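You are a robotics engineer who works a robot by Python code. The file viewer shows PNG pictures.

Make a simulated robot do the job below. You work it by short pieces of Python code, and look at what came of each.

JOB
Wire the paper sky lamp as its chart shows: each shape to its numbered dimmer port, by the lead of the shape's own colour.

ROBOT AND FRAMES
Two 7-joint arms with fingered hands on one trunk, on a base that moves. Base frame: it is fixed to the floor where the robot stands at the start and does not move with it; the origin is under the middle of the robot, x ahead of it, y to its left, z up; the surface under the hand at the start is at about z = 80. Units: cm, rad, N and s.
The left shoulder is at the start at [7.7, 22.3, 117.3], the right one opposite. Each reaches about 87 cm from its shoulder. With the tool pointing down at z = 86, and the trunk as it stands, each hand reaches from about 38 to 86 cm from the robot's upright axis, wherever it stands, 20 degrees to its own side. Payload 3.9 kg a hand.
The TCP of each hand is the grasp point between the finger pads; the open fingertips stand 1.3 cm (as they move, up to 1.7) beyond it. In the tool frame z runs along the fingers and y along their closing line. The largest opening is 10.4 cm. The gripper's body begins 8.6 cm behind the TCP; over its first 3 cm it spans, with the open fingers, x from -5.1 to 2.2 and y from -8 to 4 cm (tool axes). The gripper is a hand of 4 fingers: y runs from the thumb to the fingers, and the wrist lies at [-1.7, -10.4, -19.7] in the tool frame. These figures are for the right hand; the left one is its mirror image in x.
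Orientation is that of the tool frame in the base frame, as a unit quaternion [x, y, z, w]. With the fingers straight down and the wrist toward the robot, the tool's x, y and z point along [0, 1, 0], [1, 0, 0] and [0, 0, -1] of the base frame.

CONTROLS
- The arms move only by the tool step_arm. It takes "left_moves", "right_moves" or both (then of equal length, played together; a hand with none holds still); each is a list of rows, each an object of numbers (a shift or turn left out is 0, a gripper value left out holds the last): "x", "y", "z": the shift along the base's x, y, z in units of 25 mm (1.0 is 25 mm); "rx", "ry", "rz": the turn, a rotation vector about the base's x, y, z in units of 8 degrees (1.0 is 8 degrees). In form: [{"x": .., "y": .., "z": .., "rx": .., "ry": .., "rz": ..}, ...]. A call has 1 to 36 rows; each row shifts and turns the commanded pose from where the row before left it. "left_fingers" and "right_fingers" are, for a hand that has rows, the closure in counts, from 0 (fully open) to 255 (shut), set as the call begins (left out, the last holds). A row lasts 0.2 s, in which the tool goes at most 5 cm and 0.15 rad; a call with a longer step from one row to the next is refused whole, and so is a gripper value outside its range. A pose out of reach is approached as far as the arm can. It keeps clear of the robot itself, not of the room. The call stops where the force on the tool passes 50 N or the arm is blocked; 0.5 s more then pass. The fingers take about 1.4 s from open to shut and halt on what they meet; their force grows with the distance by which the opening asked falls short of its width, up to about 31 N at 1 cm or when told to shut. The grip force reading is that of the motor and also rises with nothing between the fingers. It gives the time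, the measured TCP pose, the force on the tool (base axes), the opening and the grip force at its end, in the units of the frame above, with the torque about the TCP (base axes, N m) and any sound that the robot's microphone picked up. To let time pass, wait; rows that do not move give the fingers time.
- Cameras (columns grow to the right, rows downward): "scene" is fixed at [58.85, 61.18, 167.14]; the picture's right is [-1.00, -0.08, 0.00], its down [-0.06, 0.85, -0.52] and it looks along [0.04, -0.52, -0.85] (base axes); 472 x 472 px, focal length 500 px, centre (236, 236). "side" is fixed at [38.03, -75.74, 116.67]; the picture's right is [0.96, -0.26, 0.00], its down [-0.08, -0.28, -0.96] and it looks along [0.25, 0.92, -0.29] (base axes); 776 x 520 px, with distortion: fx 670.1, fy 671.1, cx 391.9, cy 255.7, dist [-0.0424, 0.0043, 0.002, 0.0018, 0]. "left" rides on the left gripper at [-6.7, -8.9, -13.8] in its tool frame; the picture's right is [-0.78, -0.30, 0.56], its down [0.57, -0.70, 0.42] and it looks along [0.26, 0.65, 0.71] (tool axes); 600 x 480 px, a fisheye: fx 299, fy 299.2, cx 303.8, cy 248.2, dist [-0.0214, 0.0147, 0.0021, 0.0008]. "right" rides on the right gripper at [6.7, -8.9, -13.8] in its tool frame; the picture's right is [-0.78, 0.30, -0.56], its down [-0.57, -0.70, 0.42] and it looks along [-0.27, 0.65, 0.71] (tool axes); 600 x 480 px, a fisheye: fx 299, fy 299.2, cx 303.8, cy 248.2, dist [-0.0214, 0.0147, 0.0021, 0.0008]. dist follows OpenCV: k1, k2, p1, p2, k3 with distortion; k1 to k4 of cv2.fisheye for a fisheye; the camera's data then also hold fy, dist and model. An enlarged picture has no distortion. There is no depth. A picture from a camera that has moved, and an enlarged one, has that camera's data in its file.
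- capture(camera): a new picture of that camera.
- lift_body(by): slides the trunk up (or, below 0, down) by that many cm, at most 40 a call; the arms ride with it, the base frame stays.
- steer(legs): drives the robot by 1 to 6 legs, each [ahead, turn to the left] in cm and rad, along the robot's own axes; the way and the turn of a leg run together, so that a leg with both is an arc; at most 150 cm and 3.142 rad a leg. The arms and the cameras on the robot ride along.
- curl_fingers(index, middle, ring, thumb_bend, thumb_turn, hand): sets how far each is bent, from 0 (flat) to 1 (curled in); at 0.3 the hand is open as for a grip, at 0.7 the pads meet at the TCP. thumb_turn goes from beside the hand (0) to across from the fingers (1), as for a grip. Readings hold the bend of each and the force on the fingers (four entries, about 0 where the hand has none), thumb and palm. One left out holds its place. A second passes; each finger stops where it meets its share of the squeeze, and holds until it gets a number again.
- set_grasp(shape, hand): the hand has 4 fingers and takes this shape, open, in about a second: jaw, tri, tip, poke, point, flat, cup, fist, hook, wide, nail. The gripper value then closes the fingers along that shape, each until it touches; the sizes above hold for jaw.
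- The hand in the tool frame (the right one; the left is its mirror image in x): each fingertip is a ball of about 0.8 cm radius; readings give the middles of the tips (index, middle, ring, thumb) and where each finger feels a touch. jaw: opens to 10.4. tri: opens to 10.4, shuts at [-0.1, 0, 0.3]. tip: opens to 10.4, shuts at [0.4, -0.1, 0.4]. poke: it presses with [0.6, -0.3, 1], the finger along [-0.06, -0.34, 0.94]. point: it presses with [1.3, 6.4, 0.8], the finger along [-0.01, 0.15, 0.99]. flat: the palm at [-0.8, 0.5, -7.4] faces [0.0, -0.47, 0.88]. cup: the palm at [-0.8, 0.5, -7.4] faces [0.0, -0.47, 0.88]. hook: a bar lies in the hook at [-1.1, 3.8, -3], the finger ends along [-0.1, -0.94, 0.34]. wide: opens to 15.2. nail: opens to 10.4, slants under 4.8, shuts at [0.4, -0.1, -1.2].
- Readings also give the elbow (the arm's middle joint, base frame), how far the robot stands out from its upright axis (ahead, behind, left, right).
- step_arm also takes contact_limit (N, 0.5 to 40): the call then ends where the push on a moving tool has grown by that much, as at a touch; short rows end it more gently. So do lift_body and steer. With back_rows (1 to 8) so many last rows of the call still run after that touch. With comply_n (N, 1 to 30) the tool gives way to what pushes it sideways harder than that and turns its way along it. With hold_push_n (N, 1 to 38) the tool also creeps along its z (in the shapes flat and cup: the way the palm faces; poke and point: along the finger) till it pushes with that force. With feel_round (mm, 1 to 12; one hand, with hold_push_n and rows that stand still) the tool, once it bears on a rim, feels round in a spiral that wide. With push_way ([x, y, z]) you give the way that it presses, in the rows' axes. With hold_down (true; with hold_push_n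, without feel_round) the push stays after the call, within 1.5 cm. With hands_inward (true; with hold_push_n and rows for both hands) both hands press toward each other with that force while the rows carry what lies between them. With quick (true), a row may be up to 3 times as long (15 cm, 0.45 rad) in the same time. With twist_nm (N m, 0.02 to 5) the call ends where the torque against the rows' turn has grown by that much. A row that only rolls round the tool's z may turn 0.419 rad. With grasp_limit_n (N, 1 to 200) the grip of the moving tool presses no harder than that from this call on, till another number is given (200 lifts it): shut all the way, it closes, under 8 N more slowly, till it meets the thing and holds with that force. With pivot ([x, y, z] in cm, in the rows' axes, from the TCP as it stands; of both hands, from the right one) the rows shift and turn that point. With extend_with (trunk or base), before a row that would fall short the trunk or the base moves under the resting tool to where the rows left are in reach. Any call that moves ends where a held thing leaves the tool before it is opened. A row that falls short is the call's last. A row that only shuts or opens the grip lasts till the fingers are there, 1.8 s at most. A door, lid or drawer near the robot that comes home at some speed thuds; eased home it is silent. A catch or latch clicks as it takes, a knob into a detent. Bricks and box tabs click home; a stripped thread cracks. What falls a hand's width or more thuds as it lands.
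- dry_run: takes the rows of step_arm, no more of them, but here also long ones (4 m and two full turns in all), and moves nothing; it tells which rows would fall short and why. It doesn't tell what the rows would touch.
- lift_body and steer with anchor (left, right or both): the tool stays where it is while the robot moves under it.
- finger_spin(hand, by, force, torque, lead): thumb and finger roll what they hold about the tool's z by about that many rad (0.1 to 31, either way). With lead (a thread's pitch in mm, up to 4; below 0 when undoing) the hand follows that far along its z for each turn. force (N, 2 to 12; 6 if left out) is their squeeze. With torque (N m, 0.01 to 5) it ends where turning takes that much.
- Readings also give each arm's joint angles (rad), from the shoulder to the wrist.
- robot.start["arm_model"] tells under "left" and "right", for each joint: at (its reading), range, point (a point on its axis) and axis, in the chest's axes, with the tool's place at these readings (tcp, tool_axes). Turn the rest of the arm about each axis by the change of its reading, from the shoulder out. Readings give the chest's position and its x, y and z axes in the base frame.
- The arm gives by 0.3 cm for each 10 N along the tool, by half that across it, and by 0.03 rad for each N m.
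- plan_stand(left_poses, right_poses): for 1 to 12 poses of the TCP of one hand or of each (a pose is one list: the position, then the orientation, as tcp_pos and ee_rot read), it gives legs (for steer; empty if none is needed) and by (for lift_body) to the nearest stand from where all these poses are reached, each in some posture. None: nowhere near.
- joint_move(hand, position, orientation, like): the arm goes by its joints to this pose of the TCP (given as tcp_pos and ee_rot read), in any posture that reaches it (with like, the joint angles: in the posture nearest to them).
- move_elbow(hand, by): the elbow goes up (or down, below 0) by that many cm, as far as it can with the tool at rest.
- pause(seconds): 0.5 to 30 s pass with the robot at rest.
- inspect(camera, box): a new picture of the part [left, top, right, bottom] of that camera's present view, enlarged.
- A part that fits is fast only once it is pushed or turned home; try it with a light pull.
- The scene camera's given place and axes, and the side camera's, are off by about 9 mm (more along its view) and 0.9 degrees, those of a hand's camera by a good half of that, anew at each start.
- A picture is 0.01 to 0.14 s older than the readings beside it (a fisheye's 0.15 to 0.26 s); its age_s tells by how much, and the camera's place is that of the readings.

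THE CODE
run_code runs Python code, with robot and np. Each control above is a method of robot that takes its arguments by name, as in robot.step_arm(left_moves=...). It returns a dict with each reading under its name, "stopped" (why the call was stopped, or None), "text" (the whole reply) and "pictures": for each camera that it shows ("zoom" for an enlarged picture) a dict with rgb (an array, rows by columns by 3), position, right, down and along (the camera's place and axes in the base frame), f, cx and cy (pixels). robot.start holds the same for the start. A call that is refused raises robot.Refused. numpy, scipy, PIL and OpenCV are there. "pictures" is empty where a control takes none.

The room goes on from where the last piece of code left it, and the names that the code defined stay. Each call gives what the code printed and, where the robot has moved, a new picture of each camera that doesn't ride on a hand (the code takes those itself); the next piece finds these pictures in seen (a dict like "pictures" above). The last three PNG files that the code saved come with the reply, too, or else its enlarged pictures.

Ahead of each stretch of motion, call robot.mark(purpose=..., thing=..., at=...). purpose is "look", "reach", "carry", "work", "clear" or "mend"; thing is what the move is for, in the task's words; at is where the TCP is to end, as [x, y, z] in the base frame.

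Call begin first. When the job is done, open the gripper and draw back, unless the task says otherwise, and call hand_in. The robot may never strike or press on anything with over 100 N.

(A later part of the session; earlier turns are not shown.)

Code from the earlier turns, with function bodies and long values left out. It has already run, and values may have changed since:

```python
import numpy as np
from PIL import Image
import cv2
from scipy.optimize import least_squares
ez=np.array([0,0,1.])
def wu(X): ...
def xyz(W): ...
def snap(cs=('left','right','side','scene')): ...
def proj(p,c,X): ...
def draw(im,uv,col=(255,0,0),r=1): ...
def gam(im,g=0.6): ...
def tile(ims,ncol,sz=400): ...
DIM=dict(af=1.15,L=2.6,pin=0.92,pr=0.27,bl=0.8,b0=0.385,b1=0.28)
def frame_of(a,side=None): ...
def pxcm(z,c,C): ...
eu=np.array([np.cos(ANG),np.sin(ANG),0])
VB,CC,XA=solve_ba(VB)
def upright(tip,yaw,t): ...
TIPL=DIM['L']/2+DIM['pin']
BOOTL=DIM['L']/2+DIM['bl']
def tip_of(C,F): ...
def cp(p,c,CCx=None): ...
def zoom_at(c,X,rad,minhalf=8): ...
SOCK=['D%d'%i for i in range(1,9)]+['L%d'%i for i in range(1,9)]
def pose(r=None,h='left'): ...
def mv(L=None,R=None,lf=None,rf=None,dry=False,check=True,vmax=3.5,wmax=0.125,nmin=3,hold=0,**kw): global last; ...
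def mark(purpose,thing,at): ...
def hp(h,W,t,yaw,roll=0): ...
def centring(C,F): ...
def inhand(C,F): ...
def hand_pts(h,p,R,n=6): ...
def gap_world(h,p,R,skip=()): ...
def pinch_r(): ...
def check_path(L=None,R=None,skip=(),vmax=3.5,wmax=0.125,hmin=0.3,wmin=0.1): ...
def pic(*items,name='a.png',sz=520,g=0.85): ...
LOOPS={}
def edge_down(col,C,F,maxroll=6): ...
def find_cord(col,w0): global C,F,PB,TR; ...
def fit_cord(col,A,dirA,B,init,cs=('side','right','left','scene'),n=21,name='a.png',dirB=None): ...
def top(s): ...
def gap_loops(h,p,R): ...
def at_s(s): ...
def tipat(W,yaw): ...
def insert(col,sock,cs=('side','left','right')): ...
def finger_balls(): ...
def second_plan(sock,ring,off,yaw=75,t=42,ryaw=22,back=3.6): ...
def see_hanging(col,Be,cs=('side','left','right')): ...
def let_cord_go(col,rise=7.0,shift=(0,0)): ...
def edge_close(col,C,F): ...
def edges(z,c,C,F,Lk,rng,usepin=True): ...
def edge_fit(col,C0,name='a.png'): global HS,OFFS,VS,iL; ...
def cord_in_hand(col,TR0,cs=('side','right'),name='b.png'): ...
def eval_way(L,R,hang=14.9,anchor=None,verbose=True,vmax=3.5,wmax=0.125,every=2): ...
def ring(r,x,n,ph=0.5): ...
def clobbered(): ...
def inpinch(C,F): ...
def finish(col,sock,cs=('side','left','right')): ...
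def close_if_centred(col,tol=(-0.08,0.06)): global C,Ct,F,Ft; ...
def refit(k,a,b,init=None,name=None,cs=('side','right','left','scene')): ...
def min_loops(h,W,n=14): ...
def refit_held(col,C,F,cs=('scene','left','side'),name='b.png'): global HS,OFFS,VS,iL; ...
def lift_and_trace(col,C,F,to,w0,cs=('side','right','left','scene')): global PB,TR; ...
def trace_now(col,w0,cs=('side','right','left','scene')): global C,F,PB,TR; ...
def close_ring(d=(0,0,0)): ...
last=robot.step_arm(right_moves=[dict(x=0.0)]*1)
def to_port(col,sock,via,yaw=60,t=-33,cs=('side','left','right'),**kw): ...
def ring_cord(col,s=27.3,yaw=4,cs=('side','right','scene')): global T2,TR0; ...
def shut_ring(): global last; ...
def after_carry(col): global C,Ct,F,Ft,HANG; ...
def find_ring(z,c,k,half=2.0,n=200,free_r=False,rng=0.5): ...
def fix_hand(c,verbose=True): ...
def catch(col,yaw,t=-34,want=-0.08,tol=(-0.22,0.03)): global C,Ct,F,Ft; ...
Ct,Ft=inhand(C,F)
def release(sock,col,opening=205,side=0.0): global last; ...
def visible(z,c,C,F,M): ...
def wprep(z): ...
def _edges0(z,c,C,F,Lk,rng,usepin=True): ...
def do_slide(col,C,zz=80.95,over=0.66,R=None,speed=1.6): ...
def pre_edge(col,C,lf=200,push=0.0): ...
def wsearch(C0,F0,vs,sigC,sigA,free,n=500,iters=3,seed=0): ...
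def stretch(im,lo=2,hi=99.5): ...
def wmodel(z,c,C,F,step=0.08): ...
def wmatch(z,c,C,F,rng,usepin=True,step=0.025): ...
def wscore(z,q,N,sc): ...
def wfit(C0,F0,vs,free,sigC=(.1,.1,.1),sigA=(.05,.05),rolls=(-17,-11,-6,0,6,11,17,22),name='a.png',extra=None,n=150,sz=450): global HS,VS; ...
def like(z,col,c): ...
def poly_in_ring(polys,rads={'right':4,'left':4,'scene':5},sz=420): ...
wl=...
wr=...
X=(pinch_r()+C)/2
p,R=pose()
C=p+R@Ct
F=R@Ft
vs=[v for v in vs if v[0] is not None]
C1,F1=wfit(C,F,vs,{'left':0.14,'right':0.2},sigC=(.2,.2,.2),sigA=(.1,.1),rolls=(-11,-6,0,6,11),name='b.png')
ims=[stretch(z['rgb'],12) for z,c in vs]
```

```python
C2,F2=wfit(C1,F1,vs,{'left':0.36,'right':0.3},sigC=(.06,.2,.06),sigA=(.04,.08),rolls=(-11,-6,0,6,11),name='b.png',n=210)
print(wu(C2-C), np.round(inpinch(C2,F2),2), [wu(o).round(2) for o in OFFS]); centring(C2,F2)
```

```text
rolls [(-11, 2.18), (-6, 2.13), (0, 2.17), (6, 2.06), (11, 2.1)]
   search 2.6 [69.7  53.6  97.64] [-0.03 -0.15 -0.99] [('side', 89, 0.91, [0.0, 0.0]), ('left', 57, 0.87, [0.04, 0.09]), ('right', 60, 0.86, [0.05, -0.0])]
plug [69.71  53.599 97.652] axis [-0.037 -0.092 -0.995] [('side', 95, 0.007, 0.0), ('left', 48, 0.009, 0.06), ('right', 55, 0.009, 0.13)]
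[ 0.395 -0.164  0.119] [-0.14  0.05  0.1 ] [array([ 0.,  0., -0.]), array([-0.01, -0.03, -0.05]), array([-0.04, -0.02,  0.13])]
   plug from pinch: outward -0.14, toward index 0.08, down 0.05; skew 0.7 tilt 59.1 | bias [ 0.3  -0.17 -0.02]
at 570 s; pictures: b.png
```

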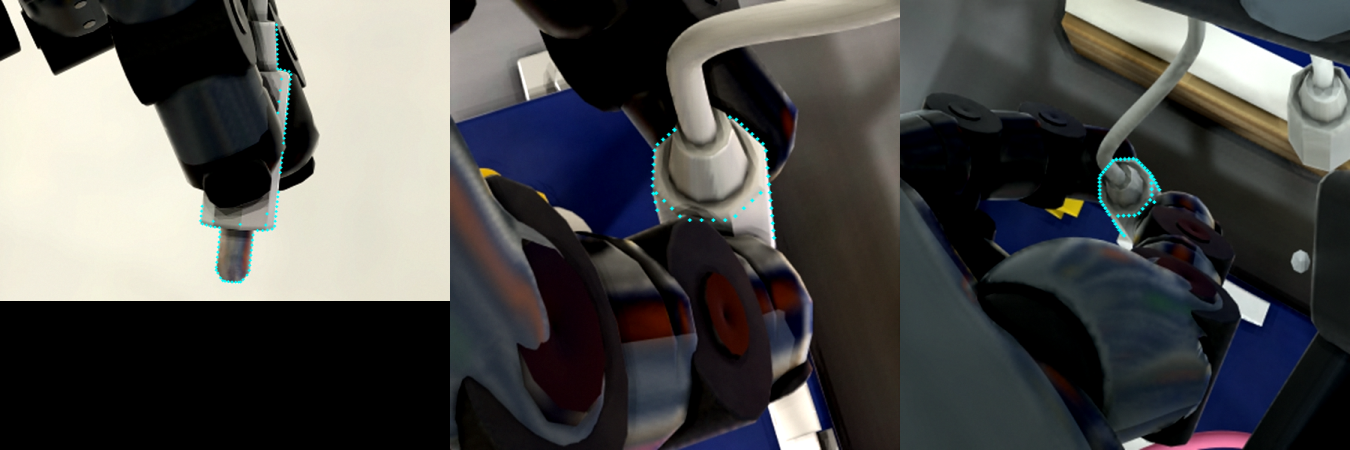

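```python
C,F=C2,F2; Ct,Ft=inhand(C,F); CA,FA=C.copy(),F.copy()
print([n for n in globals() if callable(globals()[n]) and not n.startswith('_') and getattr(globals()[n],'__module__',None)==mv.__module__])
Be=pinch_r()+xyz([0.8,-2.9,-14])
vs=[(zoom_at(c,Be,4),c) for c in ('side','scene','right','left')]; vs=[v for v in vs if v[0] is not None]
ims=[]
for z,c in vs:
    im=stretch(z['rgb'],12); draw(im,proj(z,c,Be),(255,0,0),4); ims.append(im); print(c,z['rgb'].shape,proj(z,c,Be))
Image.fromarray(tile(ims,len(ims),400)).save('a.png')
```

```text
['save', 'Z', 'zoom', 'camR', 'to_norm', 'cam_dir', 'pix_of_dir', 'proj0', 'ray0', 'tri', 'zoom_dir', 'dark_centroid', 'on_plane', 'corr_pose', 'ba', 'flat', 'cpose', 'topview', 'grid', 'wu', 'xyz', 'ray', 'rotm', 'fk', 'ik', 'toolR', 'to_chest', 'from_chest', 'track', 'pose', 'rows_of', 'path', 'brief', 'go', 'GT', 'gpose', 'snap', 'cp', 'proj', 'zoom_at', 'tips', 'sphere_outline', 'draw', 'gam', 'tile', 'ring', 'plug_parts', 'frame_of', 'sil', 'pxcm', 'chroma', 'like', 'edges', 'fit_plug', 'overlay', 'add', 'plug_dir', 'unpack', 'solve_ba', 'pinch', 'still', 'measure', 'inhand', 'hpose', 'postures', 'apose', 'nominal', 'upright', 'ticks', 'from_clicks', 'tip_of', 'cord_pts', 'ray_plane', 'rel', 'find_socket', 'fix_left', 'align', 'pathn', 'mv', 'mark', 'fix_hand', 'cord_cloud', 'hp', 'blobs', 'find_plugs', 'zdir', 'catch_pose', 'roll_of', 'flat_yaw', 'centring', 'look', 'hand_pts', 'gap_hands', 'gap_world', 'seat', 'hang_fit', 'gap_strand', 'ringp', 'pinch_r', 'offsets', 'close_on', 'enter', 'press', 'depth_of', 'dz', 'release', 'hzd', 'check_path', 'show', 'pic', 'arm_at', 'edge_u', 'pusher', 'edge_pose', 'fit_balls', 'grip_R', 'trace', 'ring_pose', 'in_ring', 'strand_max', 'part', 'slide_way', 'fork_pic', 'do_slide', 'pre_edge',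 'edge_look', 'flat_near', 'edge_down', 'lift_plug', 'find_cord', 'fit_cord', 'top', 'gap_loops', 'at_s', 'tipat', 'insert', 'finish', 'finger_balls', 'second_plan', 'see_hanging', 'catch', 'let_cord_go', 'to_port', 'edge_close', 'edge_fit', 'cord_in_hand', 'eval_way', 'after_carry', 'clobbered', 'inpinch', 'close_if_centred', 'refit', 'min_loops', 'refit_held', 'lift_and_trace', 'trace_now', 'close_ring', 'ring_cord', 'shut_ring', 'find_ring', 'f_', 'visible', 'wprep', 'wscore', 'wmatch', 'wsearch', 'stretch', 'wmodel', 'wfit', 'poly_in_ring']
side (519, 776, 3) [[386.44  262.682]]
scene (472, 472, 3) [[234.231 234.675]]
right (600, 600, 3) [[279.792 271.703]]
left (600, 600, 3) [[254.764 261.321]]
at 570 s; pictures: a.png
```

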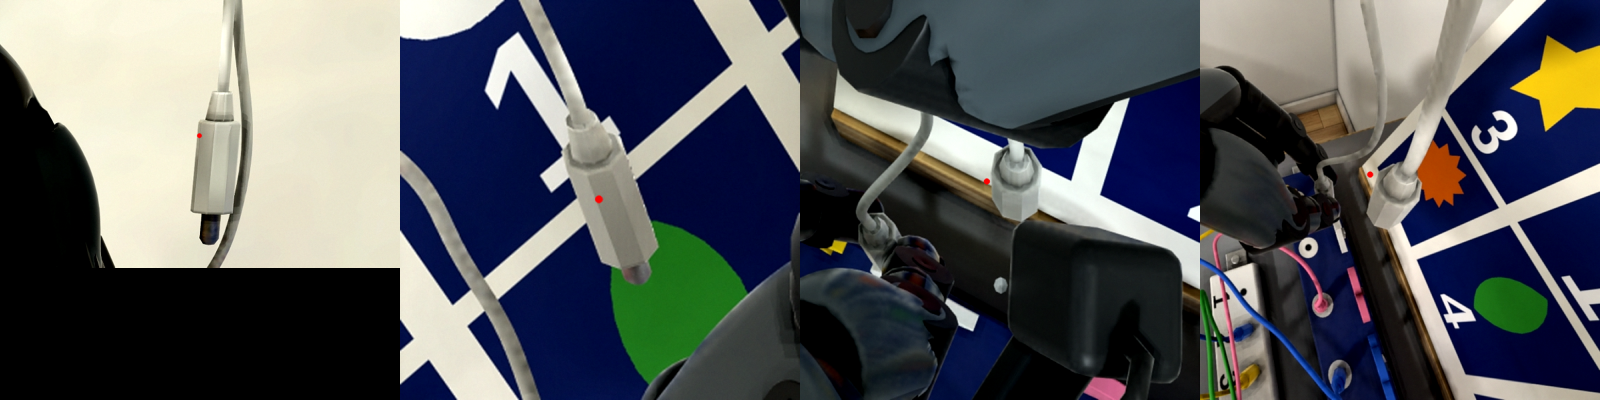

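```python
def tri_px(obs):
    A=np.zeros((3,3)); b=np.zeros(3)
    for z,c,uv in obs:
        o,_=cp(z,c)
        # numeric ray
        f=lambda X:proj(z,c,X)[0]-np.array(uv)
    return None
def tri_ls(obs,X0):
    s=least_squares(lambda X:np.concatenate([(proj(z,c,X)[0]-np.array(uv))/pxcm(z,c,X0) for z,c,uv in obs]),X0); print('   tri res',np.round(s.fun,2)); return s.x
B0=tri_ls([(vs[0][0],'side',np.array([216,166])*776/400),(vs[1][0],'scene',np.array([212,203])*472/400),(vs[2][0],'right',np.array([216,184])*1.5)],Be)
print(wu(B0-pinch_r()))
vb=[(zoom_at(c,B0,2.3),c) for c in ('side','scene','right','left')]
Bh,Fh=wfit(B0,frame_of(-ez,eu),vb,{'left':0.3,'right':0.3,'scene':0.12},sigC=(.08,.15,.08),sigA=(.08,.08),name='b.png')
HANG=wu(Bh-pinch_r()); print(HANG)
```

```text
   tri res [-0.07  0.03  0.   -0.04  0.   -0.06]
[  1.262  -3.452 -14.838]
   rolls [(-17, 2.8), (-11, 3.22), (-6, 2.86), (0, 2.53), (6, 2.53), (11, 2.48), (17, 2.52), (22, 2.6)]
   search 3.28 [ 71.32  49.79 106.76] [-0.02  0.   -1.  ] [('side', 191, 0.8, [0.03, 0.03]), ('scene', 145, 0.85, [-0.07, 0.08]), ('right', 91, 0.78, [-0.1, 0.05]), ('left', 79, 0.85, [-0.05, 0.05])]
plug [ 71.344  49.85  106.665] axis [-0.021  0.01  -1.   ] [('side', 184, 0.008, 0.01), ('scene', 142, 0.008, 0.04), ('right', 85, 0.013, 0.09), ('left', 79, 0.005, 0.09)]
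[  1.307  -3.498 -14.795]
at 570 s; pictures: b.png
```

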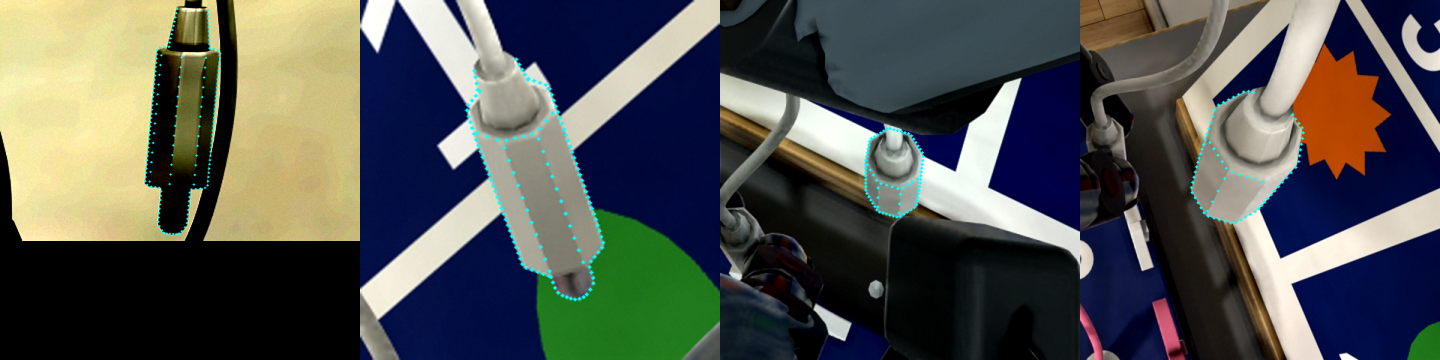

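```python
C,F=CA,FA; Ct,Ft=inhand(C,F)
print(wu(XA['L2']), wu(tip_of(C,F)))
for k in ('pink','yellow','blue'): print(k,LOOPS[k][::4,1:4].round(1).tolist())
for yaw in (65,70,75,80,85):
    s=upright(XA['L2']-[0,0,0.92],yaw,-35); print(yaw,gap_world('left',*s),gap_loops('left',*s))
yaw=75
wl=[tipat([69.5,53.3,91],yaw),tipat([67.7,53.1,89.8],yaw),tipat([67,53.1,86],yaw),upright(XA['L2']+[0,0,0.5],yaw,-35)]
wr=[hp('right',[69.6,53.8,117.2],43,25),hp('right',[68.3,54.2,116.0],43,25),hp('right',[67.3,54.6,112.2],43,25),hp('right',[66.8,55,109.3],43,25)]
o=eval_way(wl,wr,hang=14.8,vmax=2.0,every=1); check_path(L=wl,R=wr)
mv(L=wl,R=wr,dry=True)
```

```text
[66.527 53.11  83.012] [69.629 53.394 95.443]
pink [[58.6, 33.9, 85.6], [58.9, 35.4, 87.8], [59.0, 37.9, 88.7], [59.2, 40.5, 88.8], [59.5, 43.2, 88.8], [59.7, 45.9, 89.0], [59.6, 48.5, 89.3], [59.4, 51.2, 89.6], [59.1, 53.9, 89.9], [60.8, 55.3, 90.8], [62.9, 54.1, 92.0], [64.9, 52.7, 93.0], [66.4, 50.6, 92.8], [67.1, 48.7, 91.2], [66.7, 47.8, 88.8], [66.6, 47.5, 86.2]]
yellow [[58.6, 44.2, 85.7], [58.0, 44.5, 88.2], [56.7, 45.0, 90.5], [55.0, 45.7, 92.4], [53.0, 46.7, 93.9], [50.9, 47.8, 94.8], [49.0, 49.7, 95.0], [50.3, 51.7, 94.3], [52.7, 52.6, 93.7], [55.2, 53.3, 93.3], [57.7, 54.1, 92.9], [60.3, 54.9, 92.6], [62.7, 55.6, 91.8], [64.8, 56.6, 90.6], [66.3, 57.8, 88.7], [66.7, 58.9, 86.3]]
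blue [[58.7, 47.6, 85.6], [58.1, 47.8, 88.2], [57.0, 48.6, 90.4], [55.4, 50.1, 91.9], [53.7, 51.9, 92.6], [53.0, 54.4, 93.0], [55.2, 55.4, 93.2], [57.7, 54.5, 93.3], [60.0, 53.2, 93.6], [62.0, 51.5, 93.9], [63.5, 49.4, 94.3], [64.9, 47.1, 94.6], [65.9, 45.0, 93.5], [66.6, 43.6, 91.4], [66.6, 42.5, 89.0], [66.4, 41.8, 86.4]]
65 [(0.52, 'lamp', 'thumb3'), (0.69, 'L1', 'index1'), (0.94, 'L1', 'index2')] [(-1.3, 'yellow', 'palmI', 32), (-1.2, 'blue', 'palmI', 22), (-1.2, 'pink', 'palmM', 24)]
70 [(0.52, 'lamp', 'thumb3'), (0.89, 'L1', 'index1'), (1.03, 'L1', 'index2')] [(-1.5, 'blue', 'palmI', 22), (-1.3, 'yellow', 'palmI', 31), (-1.1, 'pink', 'palmM', 24)]
75 [(0.52, 'lamp', 'thumb3'), (1.13, 'L1', 'index2'), (1.17, 'L1', 'index2')] [(-1.7, 'yellow', 'palmI', 31), (-1.6, 'pink', 'palmM', 24), (-1.3, 'blue', 'palmI', 23)]
80 [(0.52, 'lamp', 'thumb3'), (1.35, 'L1', 'index2'), (1.38, 'L1', 'index2')] [(-1.5, 'pink', 'palmM', 23), (-1.4, 'yellow', 'palmI', 31), (-1.2, 'blue', 'palmI', 23)]
85 [(0.52, 'lamp', 'thumb3'), (1.54, 'L1', 'index2'), (1.65, 'L1', 'index2')] [(-1.4, 'green', 'palmR', 14), (-1.3, 'pink', 'palmI', 26), (-1.2, 'yellow', 'palmI', 31)]
0 [69.8 53.7 99.2] [ 70.   53.4 120.9] strand 21.7 hands 4.3 | B-L 2.5 cam | strand-L 3.0 palmI | B-loop (11.8, 'blue') | L (4.3, 'pink', 'thumb3') R 26.0
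1 [69.7 53.6 97.9] [ 69.8  53.6 119.6] strand 21.7 hands 4.7 | B-L 3.1 thumb1 | strand-L 3.0 palmI | B-loop (10.6, 'pink') | L (3.3, 'pink', 'thumb3') R 24.8
2 [69.5 53.4 96.1] [ 69.5  53.8 117.9] strand 21.8 hands 5.2 | B-L 3.3 thumb1 | strand-L 3.0 palmI | B-loop (8.9, 'pink') | L (2.0, 'pink', 'thumb3') R 23.1
3 [68.6 53.2 94.7] [ 68.7  54.1 116.4] strand 21.7 hands 5.6 | B-L 3.5 thumb1 | strand-L 2.9 palmI | B-loop (7.2, 'pink') | L (0.5, 'pink', 'thumb3') R 21.6
4 [67.6 53.1 93.3] [ 67.9  54.4 114.8] strand 21.5 hands 5.7 | B-L 3.8 thumb1 | strand-L 2.9 palmI | B-loop (5.5, 'pink') | L (-0.9, 'pink', 'thumb2') R 20.0
5 [67.2 53.1 91.5] [ 67.4  54.6 113. ] strand 21.6 hands 5.7 | B-L 3.8 thumb1 | strand-L 2.9 palmI | B-loop (3.9, 'pink') | L (-1.0, 'blue', 'thumb1') R 18.3
6 [66.9 53.1 89.7] [ 67.1  54.8 111.2] strand 21.6 hands 5.9 | B-L 3.7 palmI | strand-L 2.9 palmI | B-loop (2.6, 'pink') | L (-1.5, 'blue', 'palmR') R 16.7
7 [66.6 53.1 88.4] [ 66.8  55.  109.9] strand 21.6 hands 5.9 | B-L 3.7 palmI | strand-L 2.9 palmI | B-loop (2.1, 'pink') | L (-1.4, 'yellow', 'palmM') R 15.5
8 [66.5 53.1 87.8] [ 66.8  55.  109.4] strand 21.7 hands 6.0 | B-L 3.7 palmI | strand-L 2.8 palmI | B-loop (2.1, 'pink') | L (-1.6, 'blue', 'palmM') R 15.0
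   gaps: hands (4.3, 'cam', 'ring2', 0) {'left': (1.5, 'shapes', 'index3', 7), 'right': (13.8, 'chart', 'ring1', 11)} of 12
6 rows; every row is in reach
at 570 s; pictures: scene, side
```

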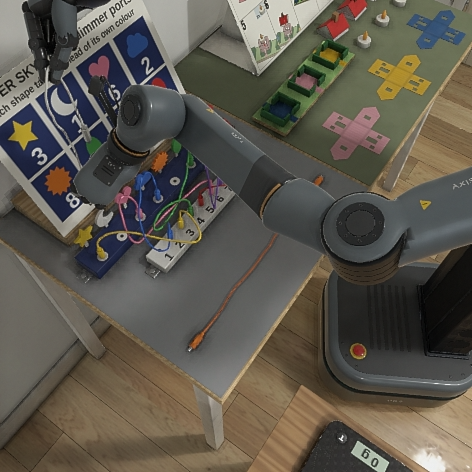

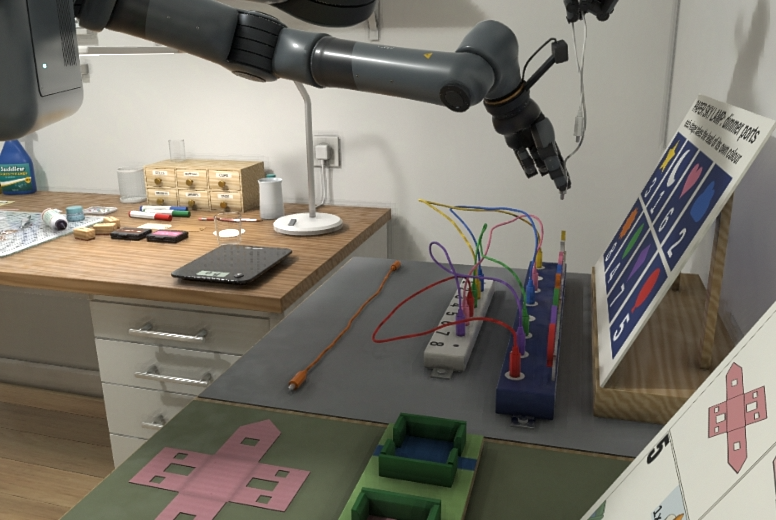

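```python
def plan_plot(poses,name='a.png',h='left',win=((52,74),(40,64),(80,102)),sc=20,keys=None):
    COL={'pink':(255,120,200),'yellow':(220,200,0),'blue':(40,90,255),'green':(0,170,0),'purple':(150,50,200),'red':(230,0,0),'white':(120,120,120),'orange':(255,140,0)}
    cols=[]
    for p,R in poses:
        A,ra,na=hand_pts(h,p,R); A=wu(A); ims=[]
        for (i,j) in ((0,1),(0,2)):
            W=int((win[i][1]-win[i][0])*sc); H=int((win[j][1]-win[j][0])*sc); im=np.full((H,W,3),255,np.uint8)
            P=lambda X:(int((X[i]-win[i][0])*sc),int(H-(X[j]-win[j][0])*sc))
            for X,r,n in zip(A,ra,na):
                c=(200,0,0) if n.startswith('thumb') else (0,0,0) if n.startswith('index') else (0,140,140) if n.startswith('mid') else (140,140,0) if n.startswith('ring') else (190,190,190)
                cv2.circle(im,P(X),int(r*sc),c,1)
            for k,Lp in LOOPS.items(): cv2.polylines(im,[np.array([P(X) for X in Lp[:,1:4]])],False,COL[k],3)
            for k in SOCK: cv2.circle(im,P(wu(XA[k])),4,(0,0,0),-1)
            cv2.rectangle(im,(0,0),(W-1,H-1),(0,0,0),1); ims.append(im)
        cols.append(np.vstack(ims))
    Image.fromarray(np.hstack(cols)).save(name)
plan_plot([w[:2] for w in wl[:3]]+[upright(XA['L2']-[0,0,0.92],75,-35)],sc=18)
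A,ra,na=hand_pts('left',*upright(XA['L2']-[0,0,0.92],75,-35))
for X,r,n in zip(wu(A),ra,na): print(n,X.round(1),r)
```

```text
thumb3 [66.  51.8 84.4] 0.9
thumb3 [65.7 51.8 84.8] 0.9
thumb3 [65.5 51.7 85.2] 0.9
thumb3 [65.3 51.6 85.6] 0.9
thumb3 [65.1 51.6 86.1] 0.9
thumb3 [64.8 51.5 86.5] 0.9
thumb2 [64.8 51.5 86.5] 1.05
thumb2 [64.6 51.2 87. ] 1.05
thumb2 [64.3 51.  87.4] 1.05
thumb2 [64.  50.7 87.9] 1.05
thumb2 [63.8 50.4 88.4] 1.05
thumb2 [63.5 50.2 88.9] 1.05
thumb1 [63.5 50.2 88.9] 1.5
thumb1 [63.1 50.  89.6] 1.5
thumb1 [62.6 49.8 90.2] 1.5
thumb1 [62.2 49.6 90.9] 1.5
thumb1 [61.7 49.4 91.6] 1.5
thumb1 [61.3 49.2 92.2] 1.5
index3 [66.7 54.5 84.4] 0.8
index3 [66.6 54.8 84.7] 0.8
index3 [66.4 55.  84.9] 0.8
index3 [66.3 55.3 85.2] 0.8
index3 [66.1 55.6 85.4] 0.8
index3 [66.  55.9 85.7] 0.8
index2 [66.  55.9 85.7] 0.9
index2 [65.8 56.2 86.1] 0.9
index2 [65.6 56.4 86.5] 0.9
index2 [65.5 56.7 86.8] 0.9
index2 [65.3 56.9 87.2] 0.9
index2 [65.1 57.2 87.6] 0.9
index1 [65.1 57.2 87.6] 1.0
index1 [64.7 57.  88.3] 1.0
index1 [64.4 56.8 89. ] 1.0
index1 [64.  56.6 89.7] 1.0
index1 [63.6 56.4 90.5] 1.0
index1 [63.3 56.3 91.2] 1.0
mid2 [63.4 53.5 86.5] 0.85
mid2 [63.4 54.  86.4] 0.85
mid2 [63.4 54.6 86.3] 0.85
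mid2 [63.4 55.1 86.3] 0.85
mid2 [63.4 55.6 86.2] 0.85
mid2 [63.4 56.2 86.1] 0.85
mid1 [63.4 56.2 86.1] 1.0
mid1 [63.  56.2 86.9] 1.0
mid1 [62.5 56.2 87.7] 1.0
mid1 [62.1 56.2 88.4] 1.0
mid1 [61.7 56.1 89.2] 1.0
mid1 [61.2 56.1 90. ] 1.0
ring2 [61.2 53.2 86.3] 0.85
ring2 [61.2 53.7 86.1] 0.85
ring2 [61.2 54.2 86. ] 0.85
ring2 [61.2 54.8 85.9] 0.85
ring2 [61.2 55.3 85.8] 0.85
ring2 [61.2 55.8 85.7] 0.85
ring1 [61.2 55.8 85.7] 1.0
ring1 [60.7 55.8 86.4] 1.0
ring1 [60.3 55.8 87. ] 1.0
ring1 [59.9 55.7 87.7] 1.0
ring1 [59.4 55.7 88.4] 1.0
ring1 [59.  55.6 89.1] 1.0
palmI [62.7 55.6 91.7] 1.6
palmI [62.1 54.4 92.5] 1.6
palmI [61.6 53.2 93.2] 1.6
palmI [61.1 52.  94. ] 1.6
palmI [60.6 50.8 94.8] 1.6
palmI [60.  49.5 95.5] 1.6
palmR [58.8 55.2 89.5] 1.6
palmR [58.4 54.  90.3] 1.6
palmR [58.  52.8 91.2] 1.6
palmR [57.6 51.7 92. ] 1.6
palmR [57.2 50.5 92.9] 1.6
palmR [56.8 49.3 93.7] 1.6
palmM [60.8 55.5 90.6] 1.7
palmM [60.3 54.3 91.4] 1.7
palmM [59.8 53.1 92.2] 1.7
palmM [59.3 51.9 93. ] 1.7
palmM [58.8 50.6 93.8] 1.7
palmM [58.3 49.4 94.5] 1.7
flange [57.  48.2 96.9] 3.7
flange [57.  48.1 97. ] 3.7
flange [56.9 48.  97.1] 3.7
flange [56.8 47.9 97.3] 3.7
flange [56.8 47.9 97.4] 3.7
flange [56.7 47.8 97.5] 3.7
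wrist [55.7 46.5 99.4] 4.6
wrist [55.4 46.2 99.9] 4.6
wrist [ 55.2  45.8 100.4] 4.6
wrist [ 54.9  45.5 100.8] 4.6
wrist [ 54.7  45.2 101.3] 4.6
wrist [ 54.4  44.8 101.8] 4.6
cam [ 64.6  45.7 101.6] 2.0
cam [ 64.5  45.7 101.6] 2.0
cam [ 64.5  45.7 101.6] 2.0
cam [ 64.5  45.6 101.6] 2.0
cam [ 64.5  45.6 101.6] 2.0
cam [ 64.5  45.6 101.7] 2.0
stalk [ 64.6  45.7 101.6] 0.8
stalk [ 63.4  46.  101.2] 0.8
stalk [ 62.2  46.2 100.8] 0.8
stalk [ 61.   46.5 100.4] 0.8
stalk [ 59.8  46.7 100.1] 0.8
stalk [58.6 47.  99.7] 0.8
at 570 s; pictures: a.png
```

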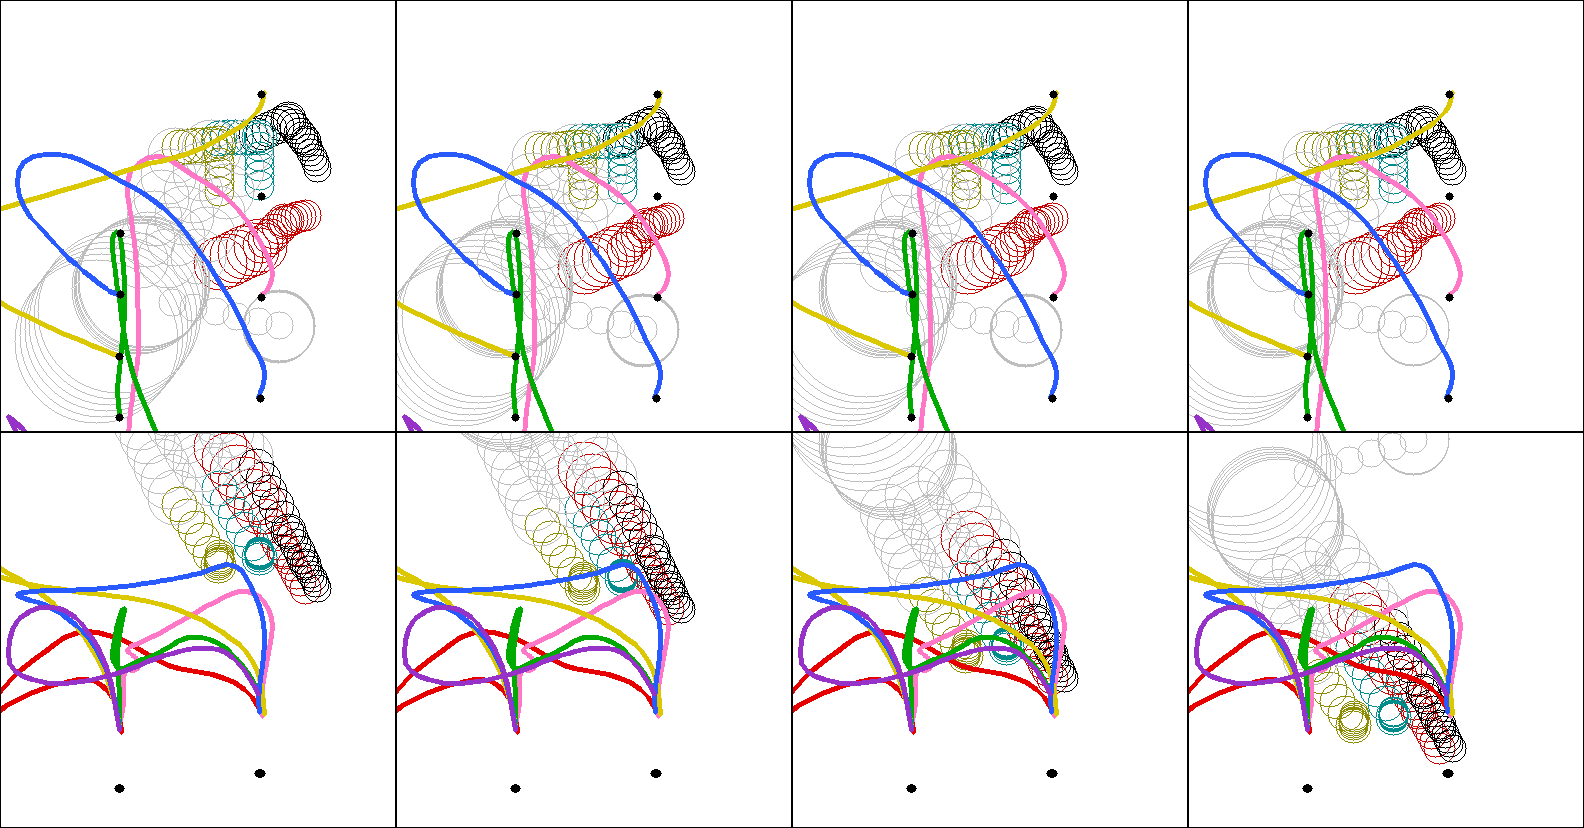

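```python
mark('carry','white plug to the moon socket',wl[-1][0])
mv(L=wl,R=wr,vmax=2.0,hold=3,contact_limit=3.0)
print(last['left_mean force'] if 'left_mean force' in last else None, last.get('right_mean force'))
snap(); print(fix_hand('right',False), fix_hand('left',False))
p,R=pose(); C=p+R@Ct; F=R@Ft
vs=[(zoom_at(c,C,2.6),c) for c in ('side','left','right','scene')]; vs=[v for v in vs if v[0] is not None]
ims=[]
for z,c in vs:
    im=gam(z['rgb'],0.85); M,N,K=wmodel(z,c,C,F,0.12); draw(im,proj(z,c,C+M@F.T),(0,255,255),2); draw(im,proj(z,c,XA['L2']),(255,0,0),4); ims.append(im)
Image.fromarray(tile(ims,len(ims),400)).save('b.png')
pic(('side',XA['L2']+xyz([-2,0,10]),16),('scene',XA['L2']+xyz([-2,0,8]),16),name='a.png',sz=600)
```

```text
t 575.7 stopped None
   L [65.88 53.42 85.86] F [ 0.1 -0.3 -0.2] w 0.77 grip 14.2 ff [12.8, 0.0, 0.0, 0.1, 12.8, 0.1] touch [[-0.51, 0.45, 0.31], None, None, [0.07, -0.58, 0.26]] q [ 0.91  0.53 -1.25  1.16  0.36 -1.06  2.42] elb [ 21.  48. 112.]
   R [ 66.72  54.65 109.23] F [ 0.1 -0.3 -0.3] w 0.0 grip 3.3 ff [0.0, 0.0, 0.0, 0.1, 0.1, 0.1] touch None q [ 1.18  0.18 -0.82  1.07  0.62 -1.    1.63] elb [ 50.   6. 118.]
   off right [-0.216  0.098 -0.189]
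[-0.09, -0.27, -0.15] [-0.05, -0.29, -0.28]
4 2
at 576 s; pictures: scene, side, b.png, a.png
```

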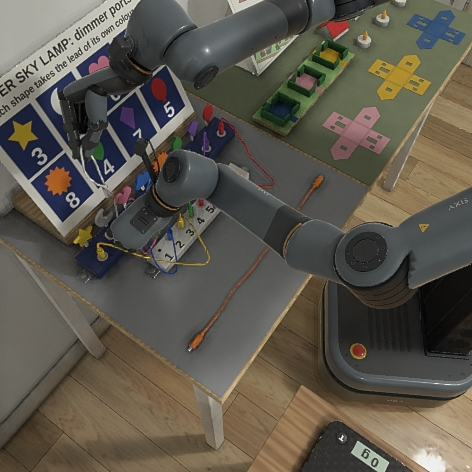

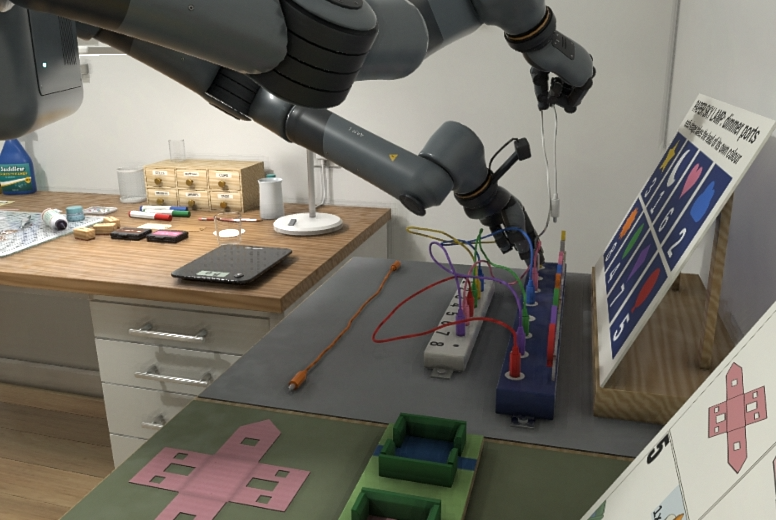

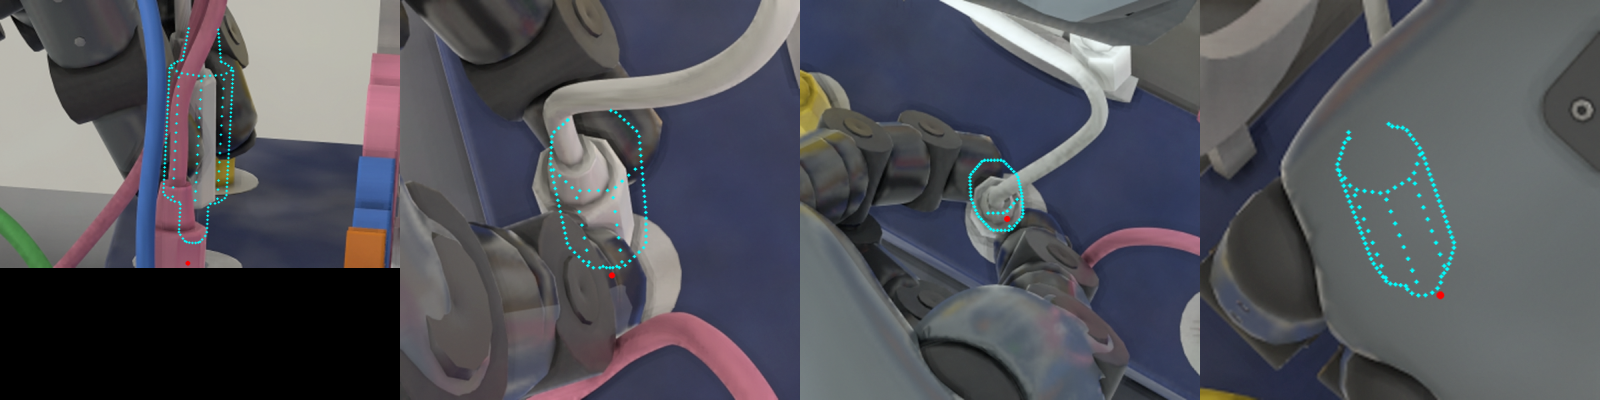

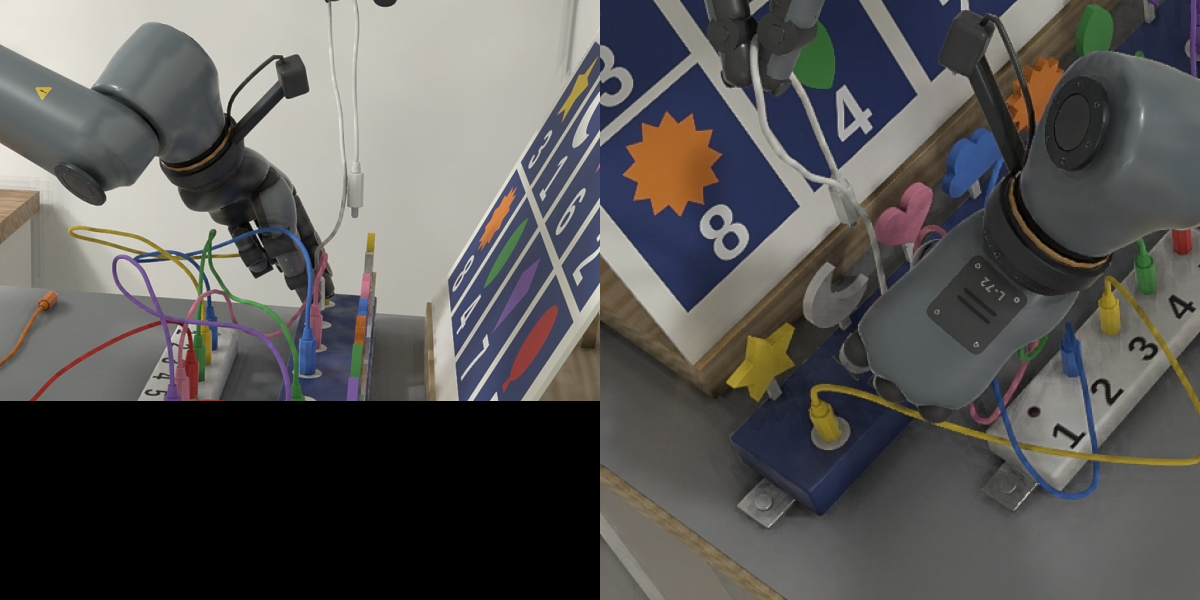

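```python
fix_hand('left'); fix_hand('right')
vs=[(zoom_at(c,C,2.3),c) for c in ('side','left','right')]
C1,F1=wfit(C+xyz([-0.15,-0.1,0]),F,vs,{'left':0.3,'right':0.2},sigC=(.1,.15,.08),sigA=(.05,.08),rolls=(-11,-6,0,6,11),name='b.png',n=240,extra=XA['L2']+np.c_[np.cos(np.arange(24)*np.pi/12),np.sin(np.arange(24)*np.pi/12),np.zeros(24)]*1.05)
print(wu(C1-C), np.round(inpinch(C1,F1),2), [wu(o).round(2) for o in OFFS]); centring(C1,F1); print(wu(tip_of(C1,F1)-XA['L2']))
```

```text
left fix ['L2', 'L3'] [ 0.268 -0.035  0.146] [-0.04 -0.1  -0.11] cost 1.4
right fix ['L2', 'L3', 'L5', 'L6'] [ 0.177  0.102 -0.102] [ 0.07 -0.24  0.01] cost 1.6
   rolls [(-11, 1.61), (-6, 1.55), (0, 1.56), (6, 1.55), (11, 1.61)]
   search 2.1 [66.41 52.98 85.58] [ 0.03 -0.15 -0.99] [('side', 105, 0.52, [-0.03, -0.03]), ('left', 62, 0.81, [-0.05, 0.1]), ('right', 56, 0.83, [0.05, 0.2])]
plug [66.354 52.942 85.623] axis [ 0.054 -0.169 -0.984] [('side', 51, 0.004, 0.01), ('left', 46, 0.022, 0.08), ('right', 35, 0.024, 0.18)]
[-0.217 -0.324 -0.034] [-0.26 -0.21  0.13] [array([0.01, 0.  , 0.01]), array([-0.04, -0.03, -0.06]), array([-0.16, -0.08, -0.01])]
   plug from pinch: outward -0.23, toward index -0.17, down 0.07; skew -7.9 tilt 63.2 | bias [ 0.23 -0.28 -0.04]
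[-0.053 -0.543  0.427]
at 576 s; pictures: b.png
```

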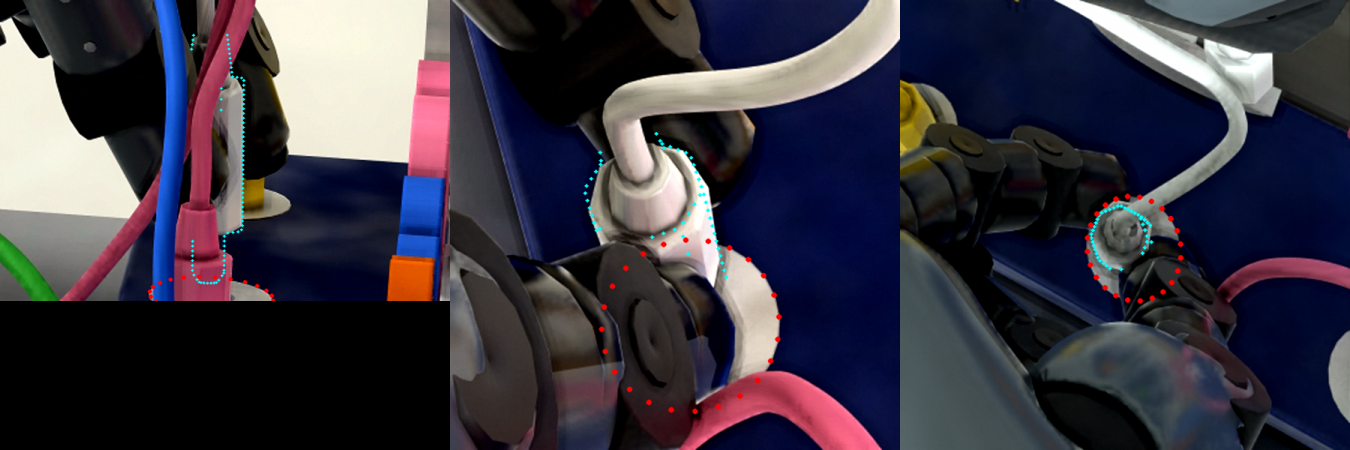

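```python
zs=[(zoom_at(c,C1+[0,0,dz_],r_),c) for c,dz_,r_ in (('side',0,2.6),('left',0.8,1.7),('right',0.8,1.5))]
ims=[stretch(z['rgb'],12) if c!='right' else gam(z['rgb'],0.9) for z,c in zs]
Image.fromarray(np.hstack([cv2.resize(ims[0][:,128:648],(600,600)),ims[1],ims[2]])).save('a.png')
for z,c in zs:
    o,_=cp(z,c); print(c,wu(o).round(1),wu((C1-o)/np.linalg.norm(C1-o)).round(2),z['rgb'].shape,pxcm(z,c,C1))
print(last['left_fingertips'])
```

```text
side [ 71.  -47.3 116.5] [-0.04  0.95 -0.29] (519, 776, 3) 100.8170926614123
left [ 65.3  46.1 101.8] [ 0.06  0.39 -0.92] (600, 600, 3) 130.96709914671519
right [ 61.6  49.1 125.9] [ 0.12  0.09 -0.99] (600, 600, 3) 67.19200516905049
[[-0.73, 0.75, 0.27], [1.05, -0.27, -5.72], [2.97, -0.42, -6.51], [0.31, -1.09, 0.22]]
at 576 s; pictures: a.png
```

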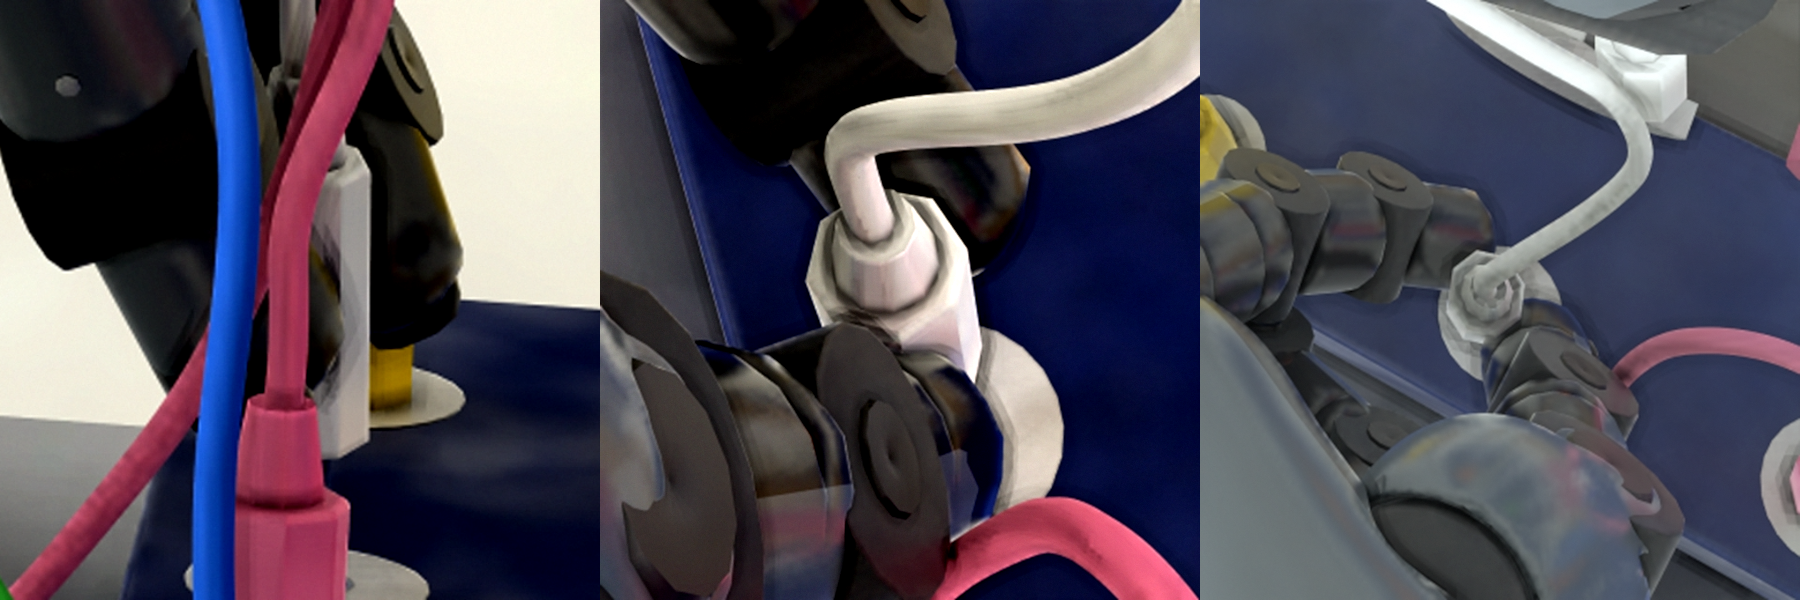

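```python
zl=zoom_at('left',C1+[0,0,0.8],1.15); zr=zoom_at('right',C1+[0,0,1.3],1.3)
def big(z,k=1.5,lo=None,hi=None):
    im=z['rgb'].astype(np.float32)
    if lo is not None: im=np.clip((im-lo)/(hi-lo),0,1)*255
    im=cv2.resize(im.astype(np.uint8),None,fx=k,fy=k,interpolation=cv2.INTER_CUBIC)
    for t in range(0,im.shape[1],100):
        cv2.line(im,(t,0),(t,12),(255,0,0),2); cv2.putText(im,str(t),(t+2,26),0,0.45,(255,0,0),1)
    for t in range(0,im.shape[0],100):
        cv2.line(im,(0,t),(12,t),(255,0,0),2); cv2.putText(im,str(t),(14,t+5),0,0.45,(255,0,0),1)
    return im
Image.fromarray(big(zl,1.5,70,230)).save('a.png'); Image.fromarray(big(zr,1.5,60,180)).save('b.png')
```

```text
at 576 s; pictures: a.png, b.png
```

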